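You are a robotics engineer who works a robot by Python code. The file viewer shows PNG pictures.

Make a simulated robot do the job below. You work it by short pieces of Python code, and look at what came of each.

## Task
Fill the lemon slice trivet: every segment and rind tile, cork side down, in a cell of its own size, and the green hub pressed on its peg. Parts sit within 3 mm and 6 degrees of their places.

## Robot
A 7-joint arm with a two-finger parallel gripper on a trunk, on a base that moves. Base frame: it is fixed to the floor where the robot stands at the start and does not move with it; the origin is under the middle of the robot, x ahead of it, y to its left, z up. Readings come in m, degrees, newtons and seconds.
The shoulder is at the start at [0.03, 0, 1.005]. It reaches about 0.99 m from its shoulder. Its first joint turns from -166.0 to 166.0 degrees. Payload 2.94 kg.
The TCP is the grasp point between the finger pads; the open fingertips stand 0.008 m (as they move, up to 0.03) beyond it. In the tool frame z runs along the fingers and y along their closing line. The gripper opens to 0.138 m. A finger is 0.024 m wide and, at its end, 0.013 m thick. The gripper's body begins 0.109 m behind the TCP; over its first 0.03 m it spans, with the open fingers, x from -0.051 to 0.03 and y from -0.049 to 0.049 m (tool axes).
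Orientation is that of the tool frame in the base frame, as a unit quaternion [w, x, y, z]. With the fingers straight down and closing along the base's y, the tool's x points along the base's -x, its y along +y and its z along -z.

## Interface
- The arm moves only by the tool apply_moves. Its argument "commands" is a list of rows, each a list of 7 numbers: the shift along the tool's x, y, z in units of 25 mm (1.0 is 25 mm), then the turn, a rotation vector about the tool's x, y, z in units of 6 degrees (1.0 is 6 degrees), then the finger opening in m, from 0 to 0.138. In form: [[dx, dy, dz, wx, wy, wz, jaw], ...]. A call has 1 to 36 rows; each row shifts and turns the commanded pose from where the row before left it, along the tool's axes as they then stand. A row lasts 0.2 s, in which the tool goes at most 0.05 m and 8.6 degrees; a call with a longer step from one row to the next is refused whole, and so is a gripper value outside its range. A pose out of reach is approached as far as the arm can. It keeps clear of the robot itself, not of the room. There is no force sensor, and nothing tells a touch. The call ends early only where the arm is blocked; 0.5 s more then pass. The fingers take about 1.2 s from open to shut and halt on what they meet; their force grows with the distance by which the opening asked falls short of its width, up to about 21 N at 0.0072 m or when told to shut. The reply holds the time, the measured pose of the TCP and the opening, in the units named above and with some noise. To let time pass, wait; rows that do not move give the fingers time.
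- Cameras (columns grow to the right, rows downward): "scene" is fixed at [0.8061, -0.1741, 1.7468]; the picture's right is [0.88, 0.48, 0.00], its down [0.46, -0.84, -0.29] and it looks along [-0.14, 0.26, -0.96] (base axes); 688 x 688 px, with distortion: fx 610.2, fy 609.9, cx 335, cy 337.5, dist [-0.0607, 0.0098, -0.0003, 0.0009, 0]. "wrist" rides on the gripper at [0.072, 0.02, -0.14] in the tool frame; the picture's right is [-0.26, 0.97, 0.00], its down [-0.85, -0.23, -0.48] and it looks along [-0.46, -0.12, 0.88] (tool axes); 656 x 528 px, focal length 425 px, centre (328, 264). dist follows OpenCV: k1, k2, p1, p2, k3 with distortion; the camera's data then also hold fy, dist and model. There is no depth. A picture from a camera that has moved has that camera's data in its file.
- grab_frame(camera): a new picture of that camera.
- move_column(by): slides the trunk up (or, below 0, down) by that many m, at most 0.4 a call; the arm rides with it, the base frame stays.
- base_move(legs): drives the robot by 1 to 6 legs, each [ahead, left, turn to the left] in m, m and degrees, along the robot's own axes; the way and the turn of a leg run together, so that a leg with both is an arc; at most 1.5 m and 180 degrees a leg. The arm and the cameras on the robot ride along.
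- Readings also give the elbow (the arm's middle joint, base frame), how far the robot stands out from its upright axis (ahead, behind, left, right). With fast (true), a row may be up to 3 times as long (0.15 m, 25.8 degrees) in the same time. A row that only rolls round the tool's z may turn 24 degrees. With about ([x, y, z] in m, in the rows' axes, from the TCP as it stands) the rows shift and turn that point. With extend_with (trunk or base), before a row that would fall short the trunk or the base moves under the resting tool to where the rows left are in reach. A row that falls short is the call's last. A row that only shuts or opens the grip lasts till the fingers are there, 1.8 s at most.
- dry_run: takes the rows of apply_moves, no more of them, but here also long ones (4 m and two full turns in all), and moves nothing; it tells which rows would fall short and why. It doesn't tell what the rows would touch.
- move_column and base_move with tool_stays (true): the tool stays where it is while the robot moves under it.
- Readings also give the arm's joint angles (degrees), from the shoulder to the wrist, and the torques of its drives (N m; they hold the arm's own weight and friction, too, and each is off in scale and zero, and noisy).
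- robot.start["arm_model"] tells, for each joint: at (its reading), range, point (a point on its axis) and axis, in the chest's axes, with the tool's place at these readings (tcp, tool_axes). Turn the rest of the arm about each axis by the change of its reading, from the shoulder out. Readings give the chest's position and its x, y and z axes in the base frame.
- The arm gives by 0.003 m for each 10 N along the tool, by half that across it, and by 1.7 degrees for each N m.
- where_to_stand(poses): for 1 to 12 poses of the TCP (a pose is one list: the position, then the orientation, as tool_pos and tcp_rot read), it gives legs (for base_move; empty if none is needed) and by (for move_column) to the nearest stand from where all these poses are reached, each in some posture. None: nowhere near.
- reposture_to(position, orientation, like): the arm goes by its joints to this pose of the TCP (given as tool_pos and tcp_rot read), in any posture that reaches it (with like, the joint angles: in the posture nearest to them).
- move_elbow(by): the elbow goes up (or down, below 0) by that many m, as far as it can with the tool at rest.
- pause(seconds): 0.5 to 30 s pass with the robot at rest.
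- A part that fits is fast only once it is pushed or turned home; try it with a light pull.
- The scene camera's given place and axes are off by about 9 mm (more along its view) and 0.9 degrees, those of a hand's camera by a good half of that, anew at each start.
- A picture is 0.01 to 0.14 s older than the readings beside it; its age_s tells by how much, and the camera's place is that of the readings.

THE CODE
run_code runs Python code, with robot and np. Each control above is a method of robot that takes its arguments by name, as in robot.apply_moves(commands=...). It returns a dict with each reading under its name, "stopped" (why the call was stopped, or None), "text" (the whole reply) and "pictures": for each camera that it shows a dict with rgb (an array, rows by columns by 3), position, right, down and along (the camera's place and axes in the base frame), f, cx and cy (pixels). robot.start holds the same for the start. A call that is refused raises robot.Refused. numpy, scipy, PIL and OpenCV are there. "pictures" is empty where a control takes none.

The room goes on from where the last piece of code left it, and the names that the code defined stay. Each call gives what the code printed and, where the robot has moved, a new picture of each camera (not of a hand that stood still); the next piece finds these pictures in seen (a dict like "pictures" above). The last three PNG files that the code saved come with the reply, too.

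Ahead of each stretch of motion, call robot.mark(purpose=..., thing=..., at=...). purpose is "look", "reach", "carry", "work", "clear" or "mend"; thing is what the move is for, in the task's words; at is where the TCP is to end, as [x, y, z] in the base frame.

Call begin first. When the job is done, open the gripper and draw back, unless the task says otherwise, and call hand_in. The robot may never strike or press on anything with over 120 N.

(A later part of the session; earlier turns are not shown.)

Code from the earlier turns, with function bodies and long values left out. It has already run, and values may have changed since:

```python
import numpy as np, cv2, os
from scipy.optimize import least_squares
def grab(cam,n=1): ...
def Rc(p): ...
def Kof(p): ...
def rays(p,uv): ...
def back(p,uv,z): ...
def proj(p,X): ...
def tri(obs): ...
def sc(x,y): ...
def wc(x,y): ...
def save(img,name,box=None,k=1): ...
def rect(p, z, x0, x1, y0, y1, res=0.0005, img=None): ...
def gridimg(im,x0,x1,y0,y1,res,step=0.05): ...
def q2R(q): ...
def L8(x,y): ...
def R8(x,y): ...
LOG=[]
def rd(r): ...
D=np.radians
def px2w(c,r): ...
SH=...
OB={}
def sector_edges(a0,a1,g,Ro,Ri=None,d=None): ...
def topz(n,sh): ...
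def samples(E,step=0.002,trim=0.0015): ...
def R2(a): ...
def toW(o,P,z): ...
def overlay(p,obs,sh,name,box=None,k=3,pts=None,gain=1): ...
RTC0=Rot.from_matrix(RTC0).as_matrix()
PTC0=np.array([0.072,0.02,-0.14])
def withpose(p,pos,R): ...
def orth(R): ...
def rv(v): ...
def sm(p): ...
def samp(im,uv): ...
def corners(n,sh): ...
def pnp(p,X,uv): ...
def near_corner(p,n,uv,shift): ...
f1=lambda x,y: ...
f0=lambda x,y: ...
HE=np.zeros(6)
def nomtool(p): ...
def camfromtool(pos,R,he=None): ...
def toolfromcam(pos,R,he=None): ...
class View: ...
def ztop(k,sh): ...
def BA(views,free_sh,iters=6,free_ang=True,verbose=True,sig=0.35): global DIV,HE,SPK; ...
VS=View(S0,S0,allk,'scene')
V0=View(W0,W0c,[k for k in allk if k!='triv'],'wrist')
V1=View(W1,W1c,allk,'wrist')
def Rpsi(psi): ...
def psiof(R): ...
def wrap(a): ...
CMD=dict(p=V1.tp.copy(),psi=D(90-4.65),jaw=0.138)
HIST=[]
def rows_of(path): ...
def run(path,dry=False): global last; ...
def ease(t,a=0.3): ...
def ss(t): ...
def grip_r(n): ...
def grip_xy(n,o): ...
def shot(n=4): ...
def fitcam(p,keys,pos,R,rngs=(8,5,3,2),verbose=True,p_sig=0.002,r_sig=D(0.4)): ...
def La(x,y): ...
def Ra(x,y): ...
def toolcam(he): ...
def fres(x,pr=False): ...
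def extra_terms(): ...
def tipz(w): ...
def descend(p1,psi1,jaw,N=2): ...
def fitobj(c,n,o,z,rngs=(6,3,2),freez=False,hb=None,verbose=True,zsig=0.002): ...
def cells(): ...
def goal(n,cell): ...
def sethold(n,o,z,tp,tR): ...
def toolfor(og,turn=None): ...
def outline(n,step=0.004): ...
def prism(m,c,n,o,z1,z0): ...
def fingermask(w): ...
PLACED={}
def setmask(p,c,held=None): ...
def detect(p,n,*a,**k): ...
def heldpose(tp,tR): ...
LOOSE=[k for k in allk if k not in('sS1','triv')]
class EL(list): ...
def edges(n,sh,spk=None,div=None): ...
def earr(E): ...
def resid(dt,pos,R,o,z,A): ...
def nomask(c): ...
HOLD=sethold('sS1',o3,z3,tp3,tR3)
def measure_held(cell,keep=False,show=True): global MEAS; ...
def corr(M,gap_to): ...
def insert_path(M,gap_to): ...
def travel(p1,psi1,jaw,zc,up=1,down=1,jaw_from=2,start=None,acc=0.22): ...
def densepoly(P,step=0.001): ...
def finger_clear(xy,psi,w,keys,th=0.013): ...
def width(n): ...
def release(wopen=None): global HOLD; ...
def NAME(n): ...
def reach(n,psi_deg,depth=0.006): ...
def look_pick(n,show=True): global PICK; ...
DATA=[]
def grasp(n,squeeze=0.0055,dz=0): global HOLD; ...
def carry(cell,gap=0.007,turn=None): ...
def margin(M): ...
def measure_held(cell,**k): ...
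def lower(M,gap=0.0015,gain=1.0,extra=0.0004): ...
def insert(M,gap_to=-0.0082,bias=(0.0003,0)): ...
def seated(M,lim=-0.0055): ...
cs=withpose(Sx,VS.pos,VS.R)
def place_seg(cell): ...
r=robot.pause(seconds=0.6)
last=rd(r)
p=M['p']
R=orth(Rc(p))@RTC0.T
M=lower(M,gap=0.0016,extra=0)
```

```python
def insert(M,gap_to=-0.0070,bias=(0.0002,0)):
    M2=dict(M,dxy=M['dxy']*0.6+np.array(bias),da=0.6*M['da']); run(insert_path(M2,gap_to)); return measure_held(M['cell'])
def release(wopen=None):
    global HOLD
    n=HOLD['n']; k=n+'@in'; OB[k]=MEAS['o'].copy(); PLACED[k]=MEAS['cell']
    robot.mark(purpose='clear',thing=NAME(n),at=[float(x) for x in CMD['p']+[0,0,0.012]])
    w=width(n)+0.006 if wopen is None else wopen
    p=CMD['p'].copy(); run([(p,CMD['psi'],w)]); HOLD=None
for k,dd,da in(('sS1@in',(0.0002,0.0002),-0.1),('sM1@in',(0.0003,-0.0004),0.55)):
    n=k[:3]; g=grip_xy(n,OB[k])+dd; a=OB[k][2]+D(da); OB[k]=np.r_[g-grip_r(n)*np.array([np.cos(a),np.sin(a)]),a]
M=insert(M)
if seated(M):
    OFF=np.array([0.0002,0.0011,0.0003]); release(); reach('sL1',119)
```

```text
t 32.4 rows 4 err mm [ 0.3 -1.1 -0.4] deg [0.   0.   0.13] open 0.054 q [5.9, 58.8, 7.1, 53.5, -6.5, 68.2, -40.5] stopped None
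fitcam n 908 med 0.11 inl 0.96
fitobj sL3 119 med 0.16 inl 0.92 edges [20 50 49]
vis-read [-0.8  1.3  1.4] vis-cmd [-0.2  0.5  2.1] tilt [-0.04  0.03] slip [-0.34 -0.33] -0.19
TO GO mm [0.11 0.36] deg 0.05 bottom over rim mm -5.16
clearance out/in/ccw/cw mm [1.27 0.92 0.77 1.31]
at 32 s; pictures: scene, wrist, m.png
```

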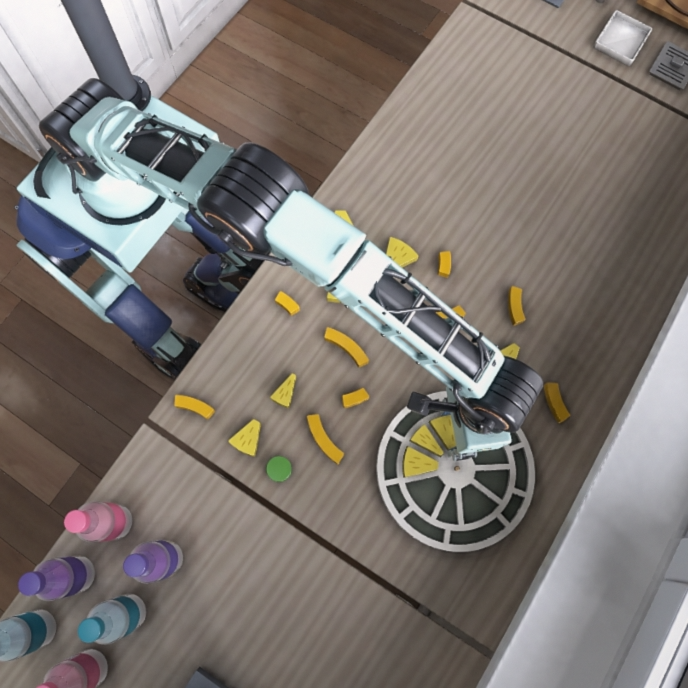

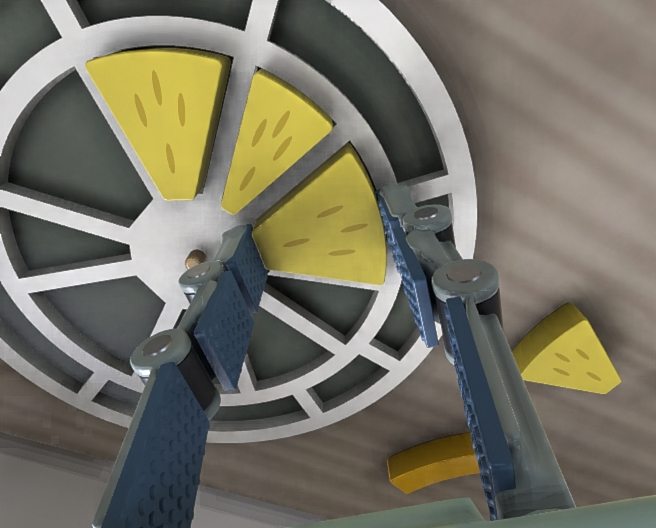

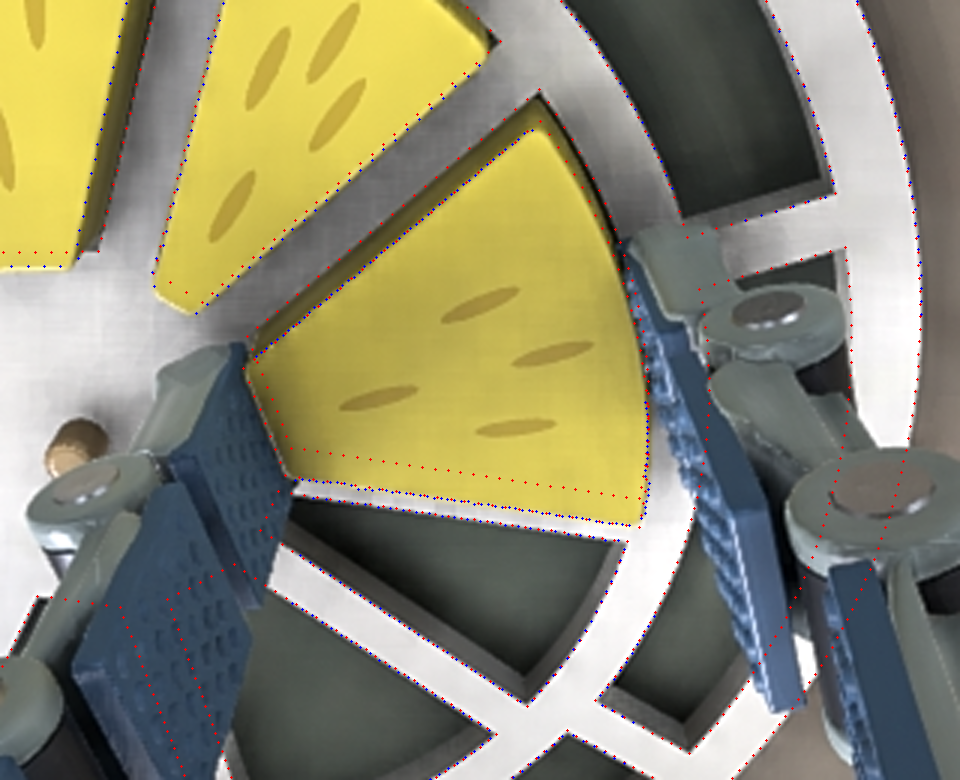

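```python
print(last['chest axes'],last['joint torques'],last['chest position'])
c=nomask(M['c'])
for k in PLACED:
    n=k[:3]; o,z,d=fitobj(c,n,OB[k],ztop(k,SH),freez=True,zsig=0.02,hb=0.008); print(k,'top over rim',(z-SH['zt']-SH['ht'])*1e3,(grip_xy(n,o)-grip_xy(n,OB[k]))*1e3)
o,z,d=fitobj(c,'sL3',M['o'],M['z'],freez=True,zsig=0.02,hb=0.008); print('held',(z-SH['zt']-SH['ht'])*1e3,(M['z']-SH['zt']-SH['ht'])*1e3)
# triangulate pips / corners of sS1 from two wrist views with opposite yaw is more telling: joint fit
def jointfit(cs,n,o,z,hb=0.008):
    A=earr(edges(n,SH))
    for rng in (3,2):
        ds=[(c_,detect(c_,n,o,SH,rng,z=z,zb=z-hb,step=0.001)) for c_ in cs]; ds=[a for a in ds if a[1]]
        f=lambda x:np.concatenate([resid(d,c_['position'],Rc(c_),o+x[:3]*1e-3,z+x[3]*1e-3,A) for c_,d in ds])
        x=least_squares(f,np.zeros(4),loss='cauchy',f_scale=0.4).x; o=o+x[:3]*1e-3; z=z+x[3]*1e-3
    return o,z,np.median(np.abs(f(np.zeros(4))))
for k in PLACED:
    o,z,m_=jointfit([c,cs],k[:3],OB[k],ztop(k,SH)); print(k,'joint with scene',(z-SH['zt']-SH['ht'])*1e3,m_)
```

```text
[[0.9966, -0.0822, 0.0001], [0.0822, 0.9966, 0.0], [-0.0001, 0.0, 1.0]] [-2.08, -22.55, 1.57, -6.86, -0.06, 0.34, 0.16] [0.2306, 0.1361, 1.0051]
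fitobj sS1 103 med 0.1 inl 0.92 edges [ 0 49 50  4]
sS1@in top over rim 18.527577478624412 [-5.09735396  1.04380252]
fitobj sM1 101 med 0.11 inl 0.9 edges [19 22 51  9]
sM1@in top over rim 9.148565721676192 [-0.02526241 -0.12823121]
fitobj sL3 119 med 0.1 inl 0.92 edges [20 50 49]
held 10.351306312334804 10.901125779553798
sS1@in joint with scene 8.858654767020832 0.11151017927266396
sM1@in joint with scene 9.098959834600048 0.11104591801413902
at 32 s; pictures: none, as the robot has not moved
```

```python
SH['hf']=SH['ht']+0.0091-SH['hs']
run([(CMD['p']-[0,0,0.0013],CMD['psi'],CMD['jaw'])])
OFF=np.array([0.0002,0.0011,0.0003]); release(); reach('sL1',119);
```

```text
t 32.6 rows 1 err mm [ 0.3 -1.1  0.9] deg [0.   0.   0.13] open 0.054 q [5.9, 58.8, 7.1, 53.4, -6.5, 68.2, -40.6] stopped None
t 33.2 rows 1 err mm [-0.9 -0.2  0.7] deg [0.07 0.14 0.13] open 0.0591 q [5.9, 58.9, 7.1, 53.6, -6.5, 68.0, -40.5] stopped None
14 every row is in reach
t 36.4 rows 14 err mm [-0.  -1.   0.3] deg [ 0.11  0.03 -0.2 ] open 0.0667 q [-20.4, 19.0, 10.9, 130.5, -6.7, 30.8, 3.2] stopped None
fitcam n 254 med 0.12 inl 0.99
fitobj sL1 176 med 0.1 inl 1.0 edges [61 50 50 15]
vis-read [-0.5 -0.3  0.1] vis-cmd [-0.5 -1.5  0.5] tilt [0.03 0.15]
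tile off along/across mm [ 2.  -1.8] yaw 0.1 grip depth mm 5.79
at 36 s; pictures: scene, wrist, m.png
```

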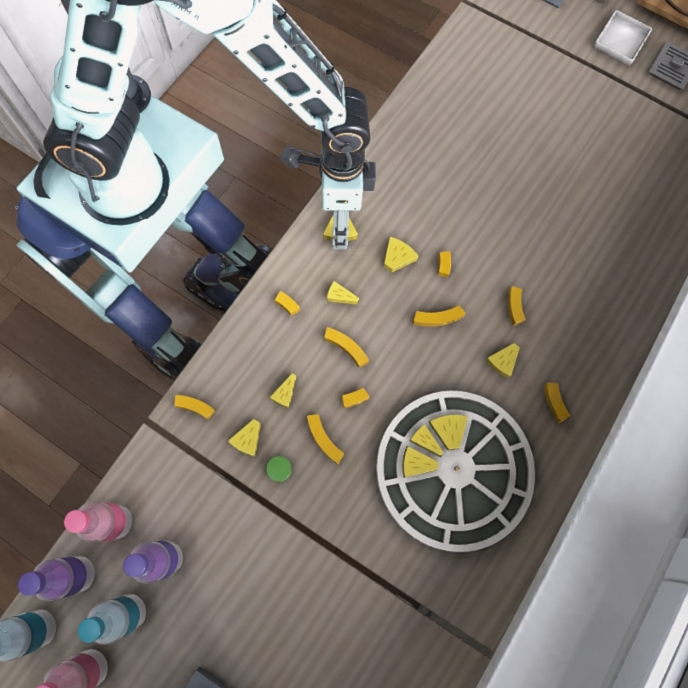

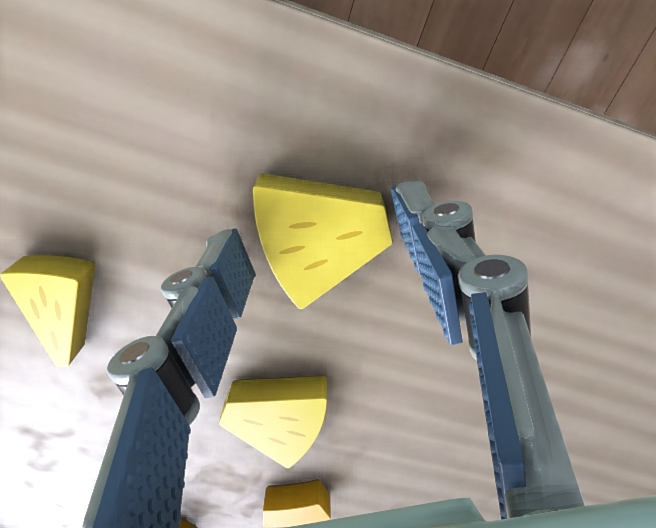

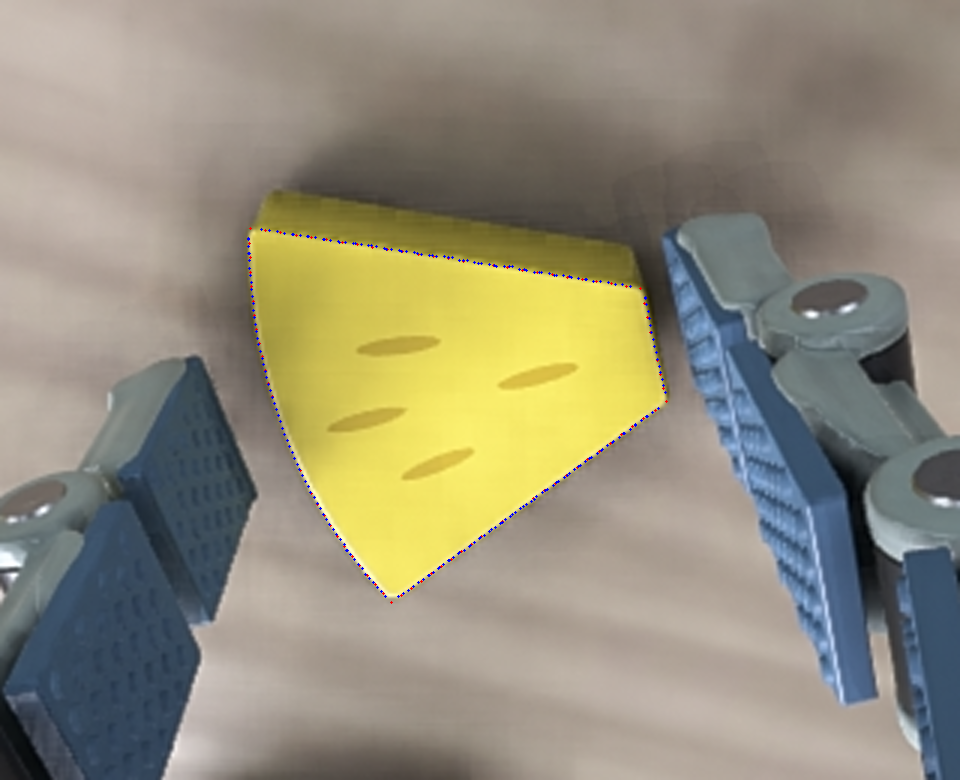

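```python
OFFT=np.array([-0.0005,0.001,0.0002])
def carry(cell,gap=0.007,turn=None):
    n=HOLD['n']; xy,psi=toolfor(goal(n,cell),turn); h=topz(n,SH)-SH['zt']
    p1=np.r_[xy,SH['zt']+SH['ht']+gap+h+HOLD['dz']]-OFFT
    path=travel(p1,psi,CMD['jaw'],zc=p1[2]+0.028,up=1,down=1); path.append(path[-1])
    t=run(path,True); print(len(path),'psi',np.degrees(psi).round(1),t)
    if 'every row' not in t: raise RuntimeError(t)
    robot.mark(purpose='carry',thing=NAME(n),at=[float(x) for x in p1-[0,0,gap+0.007]]); run(path)
    return measure_held(cell)
def lower(M,gap=0.002,trust=1.0):
    e=M['tp']-CMD['p']; d=np.r_[M['dxy'],gap-M['gap']]+(1-trust)*(e-OFFT)
    run(descend(CMD['p']+d,CMD['psi']+0.6*M['da'],CMD['jaw'],2)); return measure_held(M['cell'])
def place_seg(cell):
    M=carry(cell); M=lower(M,trust=0.4); return M
grasp('sL1'); M=place_seg('sL-110')
```

```text
t 37.2 rows 1 err mm [-0.  -1.2  0.6] deg [ 0.11  0.03 -0.2 ] open 0.0541 q [-20.4, 19.0, 10.9, 130.5, -6.7, 30.9, 3.2] stopped None
fitcam n 147 med 0.12 inl 0.99
fitobj sL1 138 med 0.1 inl 0.99 edges [38 50 50]
held: off [-0.35 -1.76] yaw 0.11 depth 5.85 opening 0.0541
16 psi 65.7 every row is in reach
t 40.8 rows 16 err mm [-2.   0.6 -1.6] deg [0.14 0.09 0.29] open 0.0541 q [9.2, 65.1, -5.4, 38.8, 5.1, 76.5, 6.8] stopped None
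fitcam n 807 med 0.12 inl 0.95
fitobj sL1 100 med 0.13 inl 0.93 edges [23 50 27]
vis-read [0.2 1.3 0.5] vis-cmd [-1.4  1.6 -1.4] tilt [-0.06  0.08] slip [0.1  0.21] -0.14
TO GO mm [ 0.85 -0.84] deg 0.02 bottom over rim mm 5.43
clearance out/in/ccw/cw mm [ 1.16  0.74  2.   -0.04]
t 42.3 rows 2 err mm [-2.   1.3 -1.6] deg [0.14 0.09 0.28] open 0.0541 q [9.3, 65.3, -5.4, 39.0, 5.2, 76.0, 6.7] stopped None
fitcam n 799 med 0.11 inl 0.94
fitobj sL1 130 med 0.22 inl 0.65 edges [36 50 44]
vis-read [ 0.6  1.6 -0.1] vis-cmd [-1.6  1.3 -1.3] tilt [-0.06  0.09] slip [0.07 0.25] 0.04
TO GO mm [ 0.78 -0.13] deg -0.19 bottom over rim mm 1.08
clearance out/in/ccw/cw mm [0.64 1.33 1.83 0.49]
at 42 s; pictures: scene, wrist, m.png
```

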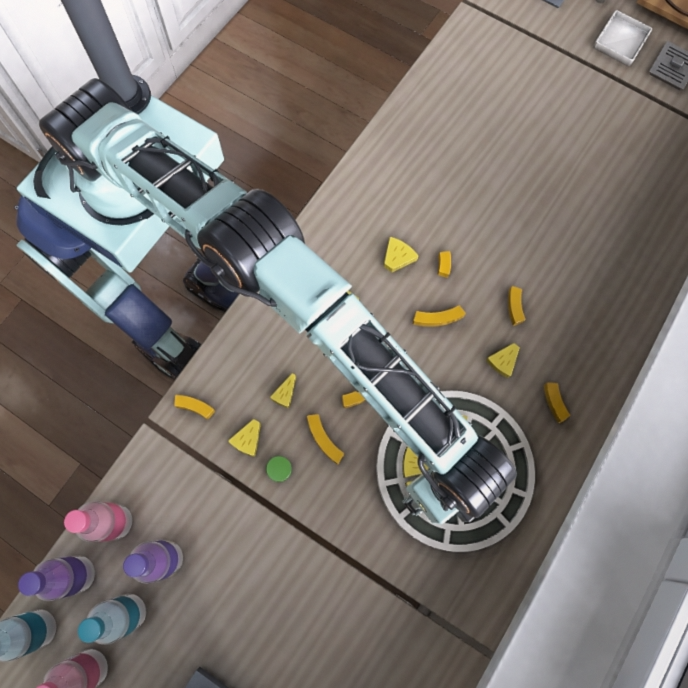

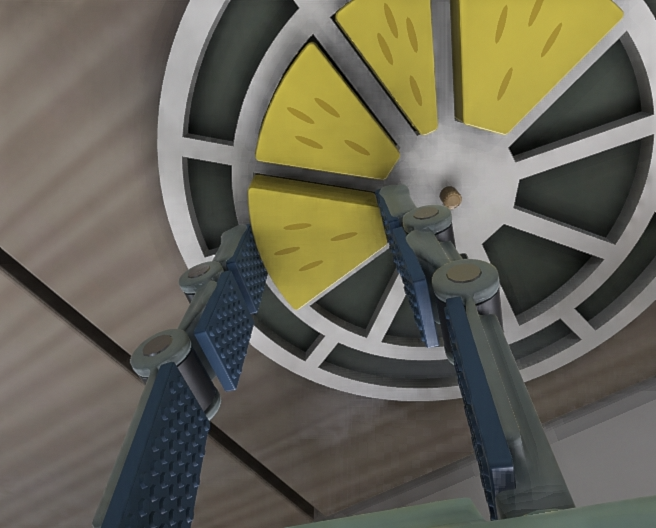

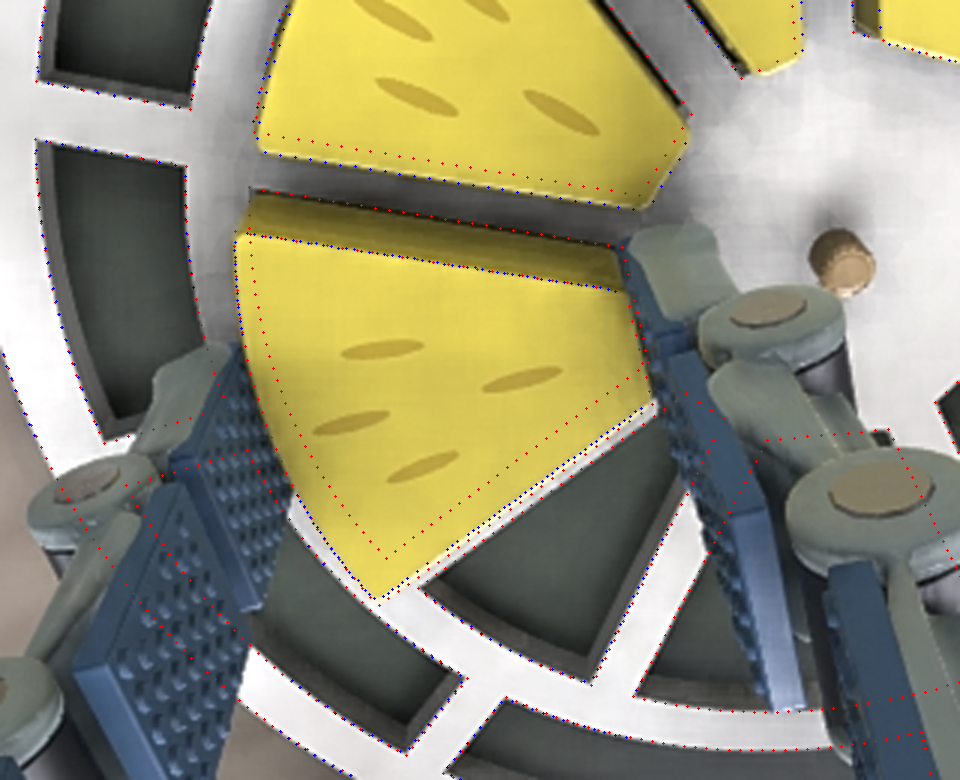

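```python
def _detect(p,n,o,sh,rng=3.,z=None,bottom=False,step=0.002,zb=None,thr=6):
    E=edges(n,sh); P,N,I=samples(E,step); zt_=topz(n,sh) if z is None else z
    zb=sh['zt'] if zb is None else zb
    zz=zb if bottom else zt_
    X=toW(o,P,zz); Nw=np.c_[N@R2(o[2]).T,np.zeros(len(N))]; Tw=np.c_[-Nw[:,1],Nw[:,0],Nw[:,2]]
    front=((X-p['position'])@p['along'])>0.05
    uv=proj(p,X); t=proj(p,X+Tw*1e-4)-uv; t/=np.linalg.norm(t,axis=1)[:,None]; m=np.c_[t[:,1],-t[:,0]]
    sc_=np.sum((proj(p,X+Nw*1e-4)-uv)*m,1)/1e-4; m*=np.sign(sc_)[:,None]; sc_=np.abs(sc_)
    side=np.sum((proj(p,toW(o,P,zb))-proj(p,toW(o,P,zt_)))*m,1)
    H,W=p['img'].shape[:2]; ok=front&(uv[:,0]>4)&(uv[:,0]<W-5)&(uv[:,1]>4)&(uv[:,1]<H-5)
    if bottom: ok&=side>5
    elif n!='triv': ok&=(side<0.3)|(side>4)
    else: ok&=(I>0)|(side<0.3)|(side>4)
    if bottom and n=='triv': ok&=I==0
    if not ok.any(): return None
    uv,m,I,sc_,P=uv[ok],m[ok],I[ok],sc_[ok],P[ok]
    ts=np.arange(-rng-2.5,rng+2.51,0.25); pr=samp(sm(p),uv[:,None,:]+ts[None,:,None]*m[:,None,:])
    g=(pr[:,4:]-pr[:,:-4]); tg=ts[2:-2]
    if n=='triv' and not bottom: G=g.sum(2)/np.sqrt(3)*np.where(I==0,-1,1)[:,None]
    elif bottom and n[0] in 'sr': G=-(0.5*g[...,0]+0.5*g[...,1]-g[...,2])
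    else: G=np.linalg.norm(g,axis=2)
    Gs=G
    if n!='triv':
        Y=(pr[...,0]+pr[...,1])/2-pr[...,2] if n!='hub' else pr[...,1]-(pr[...,0]+pr[...,2])/2
        Yi=Y[:,np.clip(np.arange(len(tg))+2-4,0,None)]; Gs=G*np.clip(Yi/np.maximum(Y.max(1,keepdims=True),1),0,0.6)**2
    Gm=np.where(np.abs(tg)<=rng,Gs,-1); j=Gm.argmax(1); a=np.arange(len(j))
    for _ in range(2): j=np.clip(j+np.where(G[a,j+1]>G[a,j],1,np.where(G[a,j-1]>G[a,j],-1,0)),2,len(tg)-3)
    y0,y1,y2=G[a,j-2],G[a,j],G[a,j+2]; good=(y1>thr)&(y1>=G[a,j-1])&(y1>=G[a,j+1])
    tt=tg[j]+0.5*np.clip((y0-y2)/(2*(y0-2*y1+y2)-1e-9),-1,1)
    ci=pr[a,np.clip(j+2-8,0,len(ts)-1)]; co=pr[a,np.clip(j+2+8,0,len(ts)-1)]
    blue=lambda c:(c[:,2]>c[:,0]*1.15+6)
    good&=~blue(ci)&~blue(co)
    if n[0] in 'sr': good&=(ci[:,0]>ci[:,2]+15)
    if n=='hub': good&=(ci[:,1]>ci[:,0]+8)&(ci[:,1]>ci[:,2]+8)
    if n=='triv' and not bottom:
        w=np.where((I==0)[:,None],ci,co); good&=(w.min(1)>80)&(w.max(1)-w.min(1)<28)
    if 'mask' in p: good&=samp(p['mask'],uv[:,None,:])[:,0]<0.5
    if good.sum()<3: return None
    q=(uv+tt[:,None]*m)[good]
    nn=cv2.undistortPoints(q.reshape(-1,1,2),Kof(p),np.asarray(p.get('dist',np.zeros(5)),float)).reshape(-1,2)
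    return dict(n=n,uv=q,ray=np.c_[nn,np.ones(len(nn))],I=I[good],sc=sc_[good],bottom=bottom,P=P[good])
def nomask(c):
    q={k:v for k,v in c.items() if k not in('mask','mask_t')}
    if 'rd' in c:   # only the +y finger can hide the held tile
        m=np.zeros((528,656),np.uint8); w=c['rd']['opening']; t_=toolcam(HE); zt_=tipz(w)
        for (xa,y0,y1,z0,z1) in((0.012,0,0.0135,0.004,0.034),(0.015,0.002,0.022,0.032,0.07)):
            X=[[sx*xa,(w/2+y),zt_-z] for sx in(1,-1) for y in(y0,y1) for z in(z0,z1)]
            cv2.fillPoly(m,[cv2.convexHull(np.round(proj(t_,X)).astype(np.int32))],1)
        q['mask']=cv2.dilate(m,np.ones((3,3),np.uint8)).astype(np.float32)
    return q
M=measure_held('sL-110',show=False)
def insert(M,gap_to=-0.0078,bias=(0.0002,0)):
    M2=dict(M,dxy=M['dxy']*0.8+np.array(bias),da=0.6*M['da']); run(insert_path(M2,gap_to)); return measure_held(M['cell'])
if M['margin']>0.25:
    M=insert(M)
    if seated(M,-0.005):
        OFF=np.array([0.0002,0.0005,0.0005]); release(); reach('rS2',78,depth=0.006)
```

```text
fitcam n 819 med 0.12 inl 0.94
fitobj sL1 150 med 0.23 inl 0.66 edges [50 50 50]
vis-read [ 0.6  1.6 -0.1] vis-cmd [-1.6  1.3 -1.3] tilt [-0.06  0.1 ] slip [0.05 0.25] 0.02
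TO GO mm [ 0.79 -0.12] deg -0.17 bottom over rim mm 1.08
clearance out/in/ccw/cw mm [0.64 1.35 1.86 0.5 ]
t 43.5 rows 4 err mm [-1.3 -0.2 -0.5] deg [0.14 0.09 0.38] open 0.0541 q [9.3, 66.2, -5.4, 38.5, 5.2, 75.6, 6.8] stopped None
fitcam n 784 med 0.11 inl 0.93
fitobj sL1 150 med 0.36 inl 0.65 edges [50 50 50]
vis-read [ 0.1  1.9 -0.1] vis-cmd [-1.5  0.8  0.1] tilt [-0.02  0.06] slip [-0.18  0.31] -0.2
TO GO mm [0.07 0.44] deg 0.06 bottom over rim mm -6.35
clearance out/in/ccw/cw mm [0.71 1.58 1.22 1.42]
t 44.3 rows 1 err mm [-1.3 -0.4 -0.5] deg [ 0.14  0.09 -0.31] open 0.0592 q [9.3, 66.2, -5.4, 38.5, 5.2, 75.7, 7.2] stopped None
14 every row is in reach
t 47.6 rows 14 err mm [0.4 0.9 0.2] deg [ 0.01  0.11 -0.18] open 0.0325 q [-2.9, 14.2, -1.8, 138.0, 0.9, 28.0, 7.6] stopped None
fitcam n 174 med 0.1 inl 0.98
fitobj rS2 85 med 0.11 inl 0.96 edges [19 34 16 16]
vis-read [ 0.4 -0.3 -1.1] vis-cmd [ 0.2  0.3 -0.4] tilt [-0.21 -0.02]
tile off along/across mm [0.2 0. ] yaw 0.13 grip depth mm 6.9
at 48 s; pictures: scene, wrist, m.png
```

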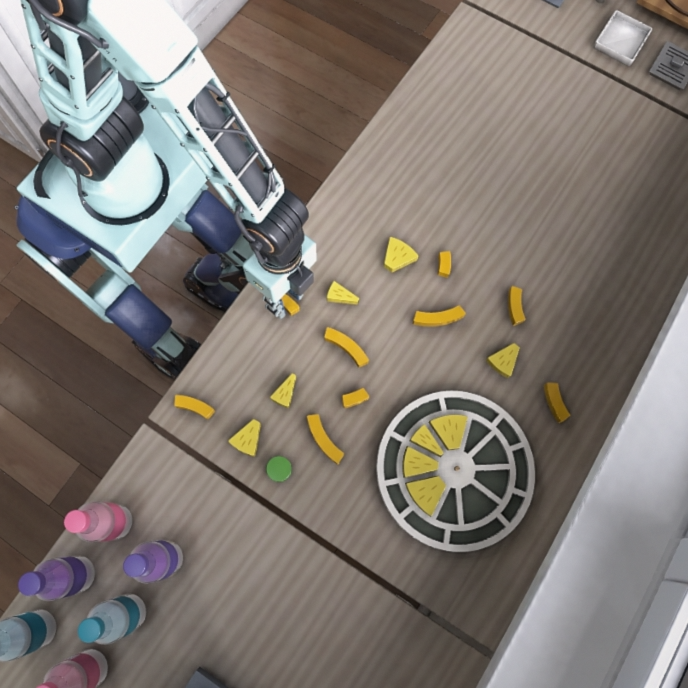

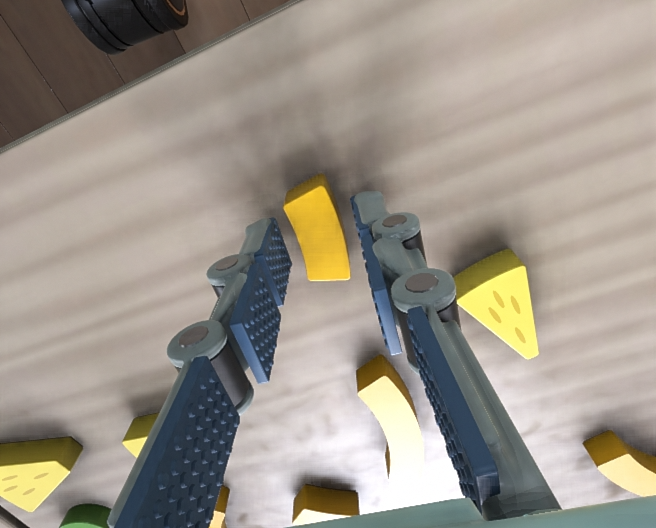

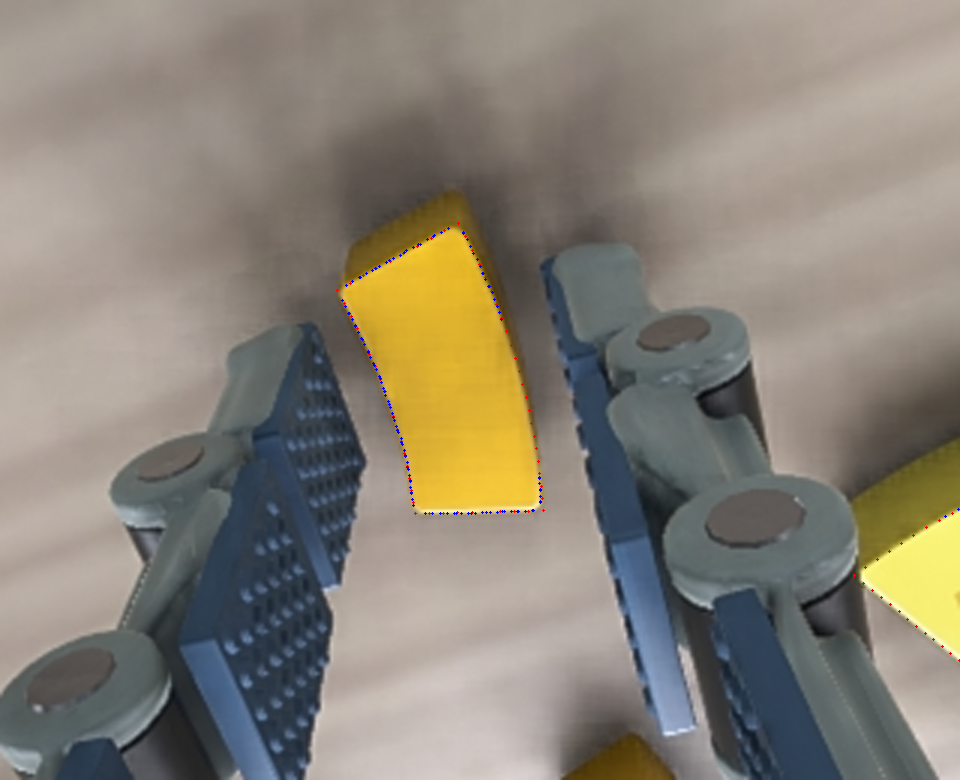

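```python
grasp('rS2')
n='rS2'; cell='rS+60'; xy,psi=toolfor(goal(n,cell)); hd=D(-4.65); step=0.115*np.array([np.cos(hd),np.sin(hd),0])
p1=np.r_[xy,SH['zt']+SH['ht']+0.045+SH['hr']+HOLD['dz']]-OFFT-step
path=travel(p1,psi,CMD['jaw'],zc=p1[2],up=1,down=0); print(len(path),run(path,True))
robot.mark(purpose='carry',thing=NAME(n),at=[float(x) for x in p1+step-[0,0,0.052]]); run(path)
before=dict(last)
r=robot.base_move(legs=[[0.115,0,0]]); print(r['text']); last=rd(r); LOG.append(last)
CMD['p']=CMD['p']+step
M=measure_held(cell)
```

```text
t 48.3 rows 1 err mm [0.3 1.  0.1] deg [ 0.01  0.11 -0.18] open 0.0198 q [-2.9, 14.2, -1.8, 138.0, 1.0, 28.0, 7.6] stopped None
fitcam n 148 med 0.1 inl 0.99
fitobj rS2 73 med 0.1 inl 1.0 edges [10 33 14 16]
held: off [ 0.14 -0.11] yaw 0.05 depth 6.93 opening 0.0198
10 every row is in reach
t 50.8 rows 10 err mm [-1.6 -0.  -0.6] deg [0.  0.  0.2] open 0.0198 q [-4.2, 47.9, -4.4, 65.4, 3.5, 66.9, 23.2] stopped None
t: 55.8
tool_pos: [0.9778, 0.0952, 0.842]
tcp_rot: [-0.001, 0.246, 0.969, 0.0]
opening: 0.0198
joint angles: [-4.3, 47.8, -4.5, 65.5, 3.5, 66.9, 23.7]
joint torques: [-2.02, -21.69, -0.18, -6.9, 0.06, 0.28, 0.19]
elbow: [0.6457, 0.1215, 1.2204]
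trunk travel left (down, up): [-0.225, 0.229]
robot x, y, heading: [0.3258, 0.1249, -4.8]
stands out: [0.707, 0.283, 0.283, 0.283]
chest position: [0.3264, 0.1291, 1.0049]
chest axes: [[0.9966, -0.082, 0.0], [0.082, 0.9966, 0.0], [0.0, 0.0, 1.0]]
stopped in leg 1: the robot was blocked (the scanner: something stands in the base's way); the commanded pose is now the measured one
fitcam n 992 med 0.19 inl 0.9
fitobj rS2 70 med 0.12 inl 0.91 edges [ 9 31 14 16]
vis-read [0.4 0.9 0.5] vis-cmd [-20.9   3.1   0. ] tilt [ 0.12 -0.08] slip [0.17 0.02] -0.18
TO GO mm [20.19 -2.05] deg 0.39 bottom over rim mm 44.84
clearance out/in/ccw/cw mm [  3.04  -8.47 -18.89  17.46]
at 56 s; pictures: scene, wrist, m.png
```

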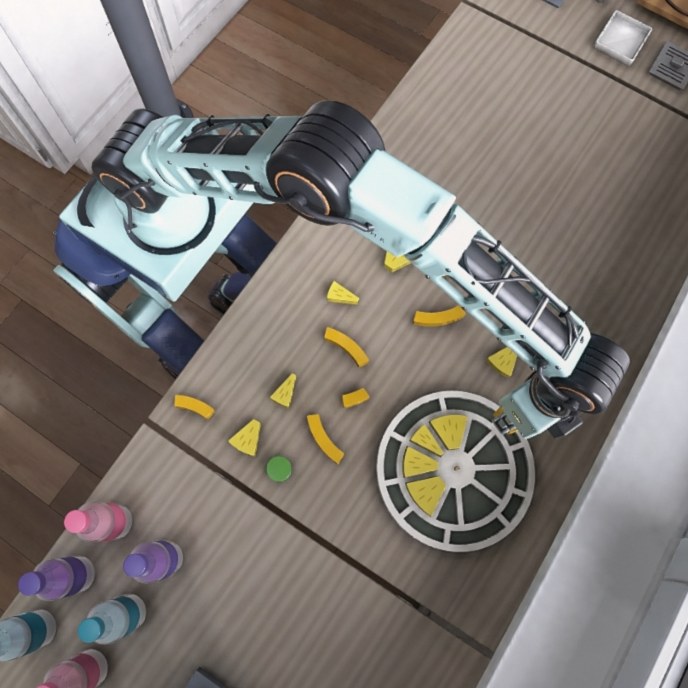

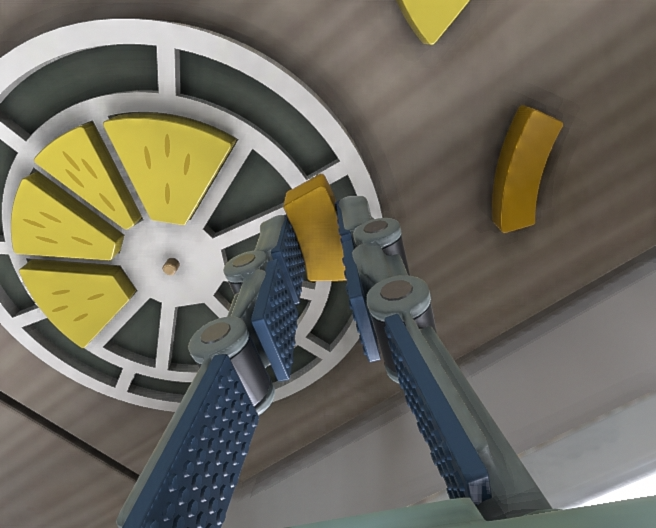

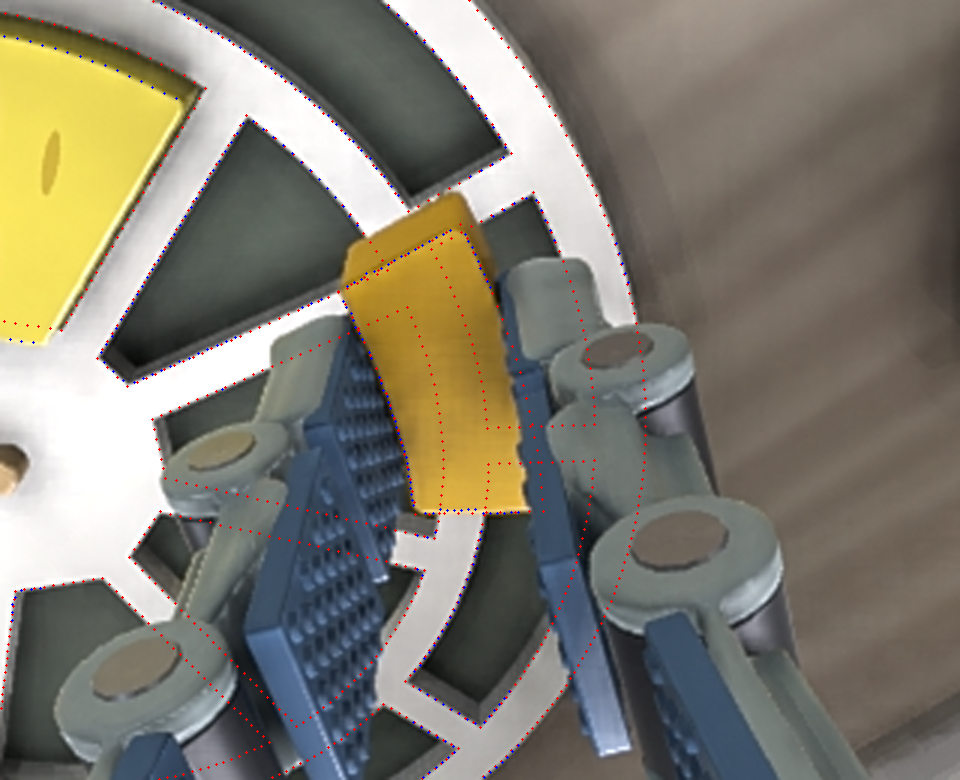

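```python
def update_placed(verbose=True):
    Sx=grab('scene',4); cs=withpose(Sx,VS.pos,VS.R); return cs
p=M['p']; pos,R,dets=fitcam(p,LOOSE+['triv'],M['c']['position'],Rc(M['c']),rngs=(2.5,2)); c=withpose(p,pos,R); tp,tR=toolfromcam(pos,R)
print(tp,np.degrees(psiof(tR)),np.degrees(tR[:2,2]),np.degrees(CMD['psi']),np.degrees(q2R(last['tcp_rot'])[:2,2]),np.degrees(psiof(q2R(last['tcp_rot']))))
Rn=orth(Rc(p))@RTC0.T; print('cam data',p['position']-Rn@PTC0,np.degrees(Rn[:2,2]),np.degrees(psiof(Rn)))
cs=update_placed()
for k in PLACED:
    n=k[:3]; o,z,m_=jointfit([nomask(c),cs],n,OB[k],ztop(k,SH)); og=goal(n,PLACED[k])
    print(k,'top',round((z-SH['zt']-SH['ht'])*1e3,2),'off',((grip_xy(n,o)-grip_xy(n,og))*1e3).round(2),np.degrees(wrap(o[2]-og[2])).round(2),m_); OB[k]=o
CMD['p']=tp.copy(); CMD['psi']=psiof(tR)
for nm,cell_ in (('rS1','rS-10'),('rM1','rM+30'),('rL1','rL-50')):
    g=grip_xy(nm,goal(nm,cell_)); print(cell_,run([(np.r_[g,0.805],CMD['psi'],0.02)],True))
print('rM3',run([(np.r_[grip_xy('rM3',OB['rM3']),0.81],CMD['psi'],0.02)],True))
for nm in ('sS2','rM1','sS3'): print(nm,run([(np.r_[grip_xy(nm,OB[nm]),0.78],CMD['psi'],0.02)],True))
print(back(V1.cam(),[(0,0)],0)); print(back(V0.cam(),[(205,160),(213,172),(193,163)],0.0))
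```

```text
fitcam n 702 med 0.08 inl 0.97
[0.97859552 0.09541046 0.8427461 ] 61.589402880802915 [-0.00973497 -0.04020215] 61.78230116462687 [-0.11109721  0.02820425] 61.510542398147734
cam data [0.97829466 0.09400193 0.84218487] [-0.04621649 -0.14121179] 61.583762967346374
sS1@in top 9.81 off [-0.14  0.36] 0.07 0.08439906002599085
sM1@in top 9.49 off [ 0.67 -0.59] 0.44 0.12187417031595482
sL3@in top 8.79 off [-0.   -0.65] 0.03 0.11810390663721533
sL1@in top 9.35 off [ 0.21 -0.95] -0.27 0.185658256823391
rS-10 would fall short: row 1 (row 1: the arm is stretched; short by 0.005 m and 0.0 degrees; the last pose is in reach with the trunk moved by 0.05 m; with extend_with the robot looks for a place from which the rows are in reach)
rM+30 every row is in reach
rL-50 every row is in reach
rM3 every row is in reach
sS2 every row is in reach
rM1 every row is in reach
sS3 every row is in reach
[[ 0.24709811 -0.27896006  0.        ]]
[[ 0.49499822 -0.12366739  0.        ]
 [ 0.52984265 -0.11616946  0.        ]
 [ 0.49394767 -0.15663048  0.        ]]
at 56 s; pictures: scene, wrist
```

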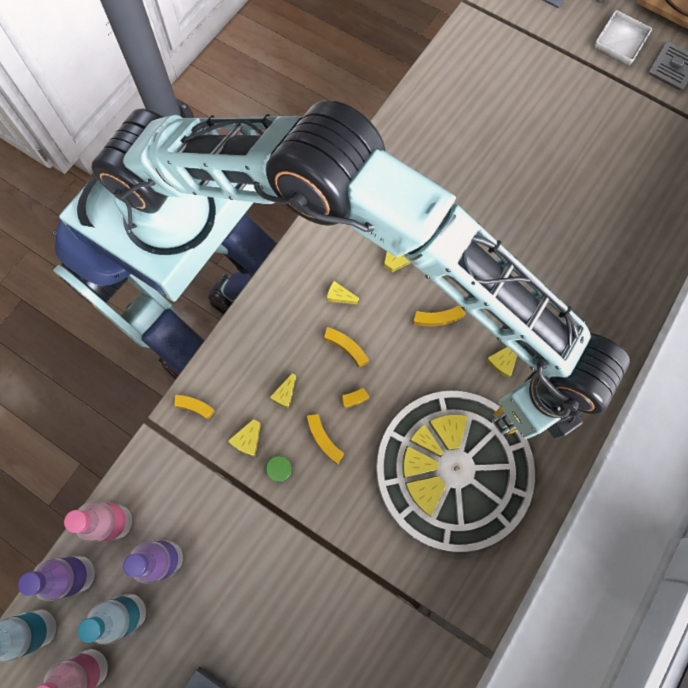

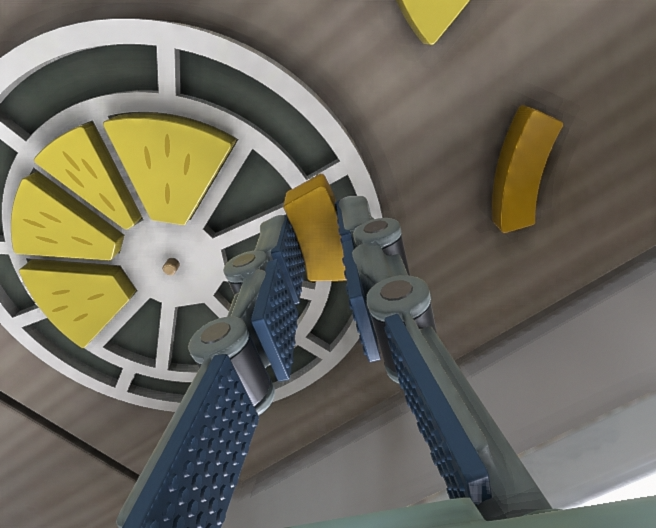

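```python
_fitcam=fitcam
def fitcam(p,keys,pos,R,rngs=(8,5,3,2),verbose=True):
    pos,R,dets=_fitcam(p,keys,pos,R,rngs,verbose)
    k2=[k for k in keys if '@' not in k]
    if len(k2)<len(keys) and sum(len(d['I']) for d in dets if '@' not in d['k'])>250:
        pos,R,dets=_fitcam(p,k2,pos,R,(2,),verbose)
    return pos,R,dets
OFFT=np.array([-0.0003,0.0,0.0]); OFF=np.zeros(3)
M=measure_held(cell,show=False)
p1,psi1=corr(M,0.007); path=descend(p1,psi1,CMD['jaw'],4); path=[(np.r_[CMD['p'][:2]+(p1-CMD['p'])[:2]*f,CMD['p'][2]+(p1[2]-CMD['p'][2])*g],psi1,CMD['jaw']) for f,g in((0.4,0.15),(0.85,0.45),(1,0.8),(1,1))]
run(path); M=measure_held(cell)
M=lower(M,trust=0.7)
```

```text
fitcam n 995 med 0.15 inl 0.94
fitcam n 704 med 0.08 inl 0.97
fitobj rS2 68 med 0.13 inl 0.91 edges [ 9 29 14 16]
vis-read [0.6 0.8 0.7] vis-cmd [ 0. -0. -0.] tilt [-0.01 -0.04] slip [0.18 0.02] -0.16
TO GO mm [20.04 -2.01] deg 0.35 bottom over rim mm 45.0
clearance out/in/ccw/cw mm [  3.07  -8.42 -18.73  17.33]
t 57.6 rows 4 err mm [ 0.3 -0.7 -0.4] deg [-0.11  0.03 -0.07] open 0.0198 q [-3.8, 54.2, -4.2, 60.0, 3.7, 65.9, 23.1] stopped None
fitcam n 767 med 0.14 inl 0.93
fitcam n 613 med 0.1 inl 0.96
fitobj rS2 69 med 0.13 inl 1.0 edges [ 9 30 14 16]
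vis-read [-0.4  0.7 -0. ] vis-cmd [ 0.1 -0.8 -0.5] tilt [ 0.08 -0.07] slip [0.12 0.01] -0.38
TO GO mm [-0.08  0.83] deg 0.04 bottom over rim mm 6.5
clearance out/in/ccw/cw mm [1.68 0.34 1.5  0.58]
t 58.2 rows 2 err mm [ 1.4 -1.2  0.4] deg [-0.11  0.03 -0.09] open 0.0198 q [-3.9, 54.6, -4.2, 60.0, 3.7, 65.6, 23.2] stopped None
fitcam n 806 med 0.14 inl 0.93
fitcam n 660 med 0.1 inl 0.97
fitobj rS2 71 med 0.14 inl 1.0 edges [ 9 32 14 16]
vis-read [-1.8  0.7  0.1] vis-cmd [ 0.1 -0.2  0.4] tilt [ 0.01 -0.04] slip [0.11 0.01] -0.41
TO GO mm [-0.07 -0.38] deg 0.08 bottom over rim mm 2.71
clearance out/in/ccw/cw mm [0.67 1.4  1.2  1.39]
at 58 s; pictures: scene, wrist, m.png
```

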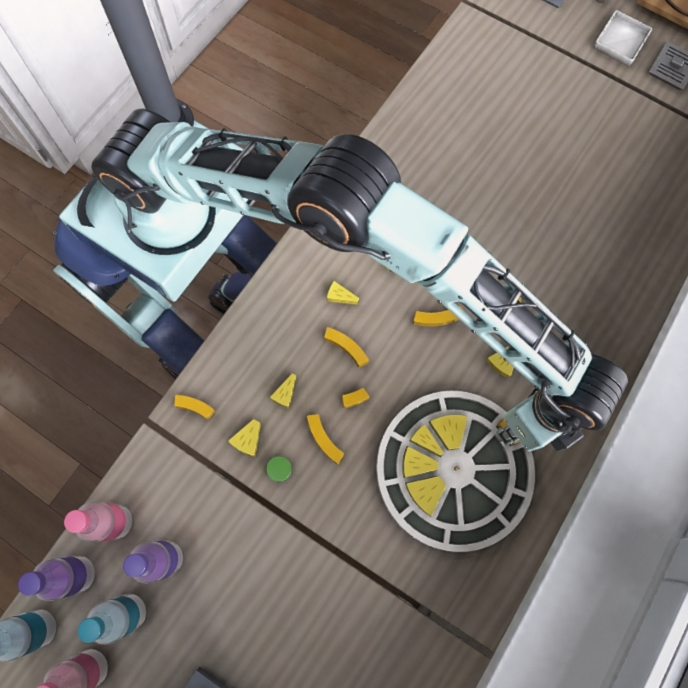

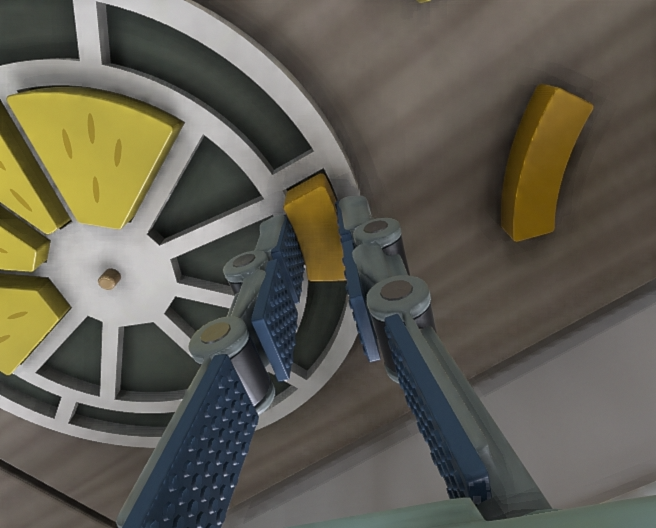

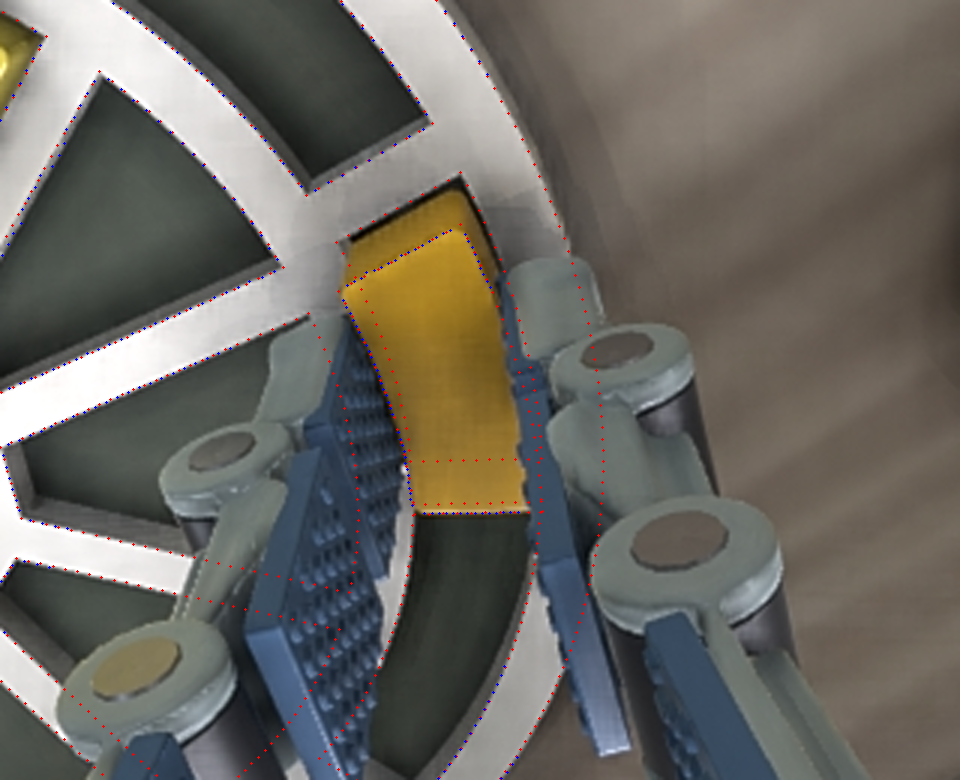

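```python
M=insert(M)
if seated(M,-0.005):
    release(); reach('sS3',92)
```

```text
t 59.2 rows 4 err mm [1.  0.4 3.2] deg [-0.11  0.03 -0.14] open 0.0198 q [-3.9, 55.3, -4.2, 60.2, 3.7, 64.8, 23.2] stopped None
fitcam n 741 med 0.14 inl 0.92
fitcam n 599 med 0.11 inl 0.97
fitobj rS2 70 med 0.28 inl 0.79 edges [ 9 31 14 16]
vis-read [-0.2  0.8  0. ] vis-cmd [0.8 0.4 3.1] tilt [ 0.06 -0.1 ] slip [0.03 0.13] -0.01
TO GO mm [-0.8  -0.81] deg -0.3 bottom over rim mm -5.07
clearance out/in/ccw/cw mm [-0.16  2.    1.72  1.15]
t 60.0 rows 1 err mm [1.4 0.  0.3] deg [ 0.    0.   -0.03] open 0.0252 q [-3.9, 55.3, -4.1, 60.3, 3.7, 64.5, 23.1] stopped None
13 every row is in reach
t 63.0 rows 13 err mm [2.  0.1 0. ] deg [-0.12  0.23 -0.08] open 0.0658 q [19.1, 15.5, -2.1, 135.6, 1.1, 29.1, -28.8] stopped None
fitcam n 352 med 0.19 inl 0.98
fitcam n 352 med 0.19 inl 0.98
fitobj sS3 137 med 0.13 inl 1.0 edges [31 51 51  4]
vis-read [0.4 1.1 0.8] vis-cmd [2.1 0.5 1.1] tilt [-0.1  -0.06]
tile off along/across mm [-0.4  2.2] yaw 0.16 grip depth mm 4.91
at 63 s; pictures: scene, wrist, m.png
```

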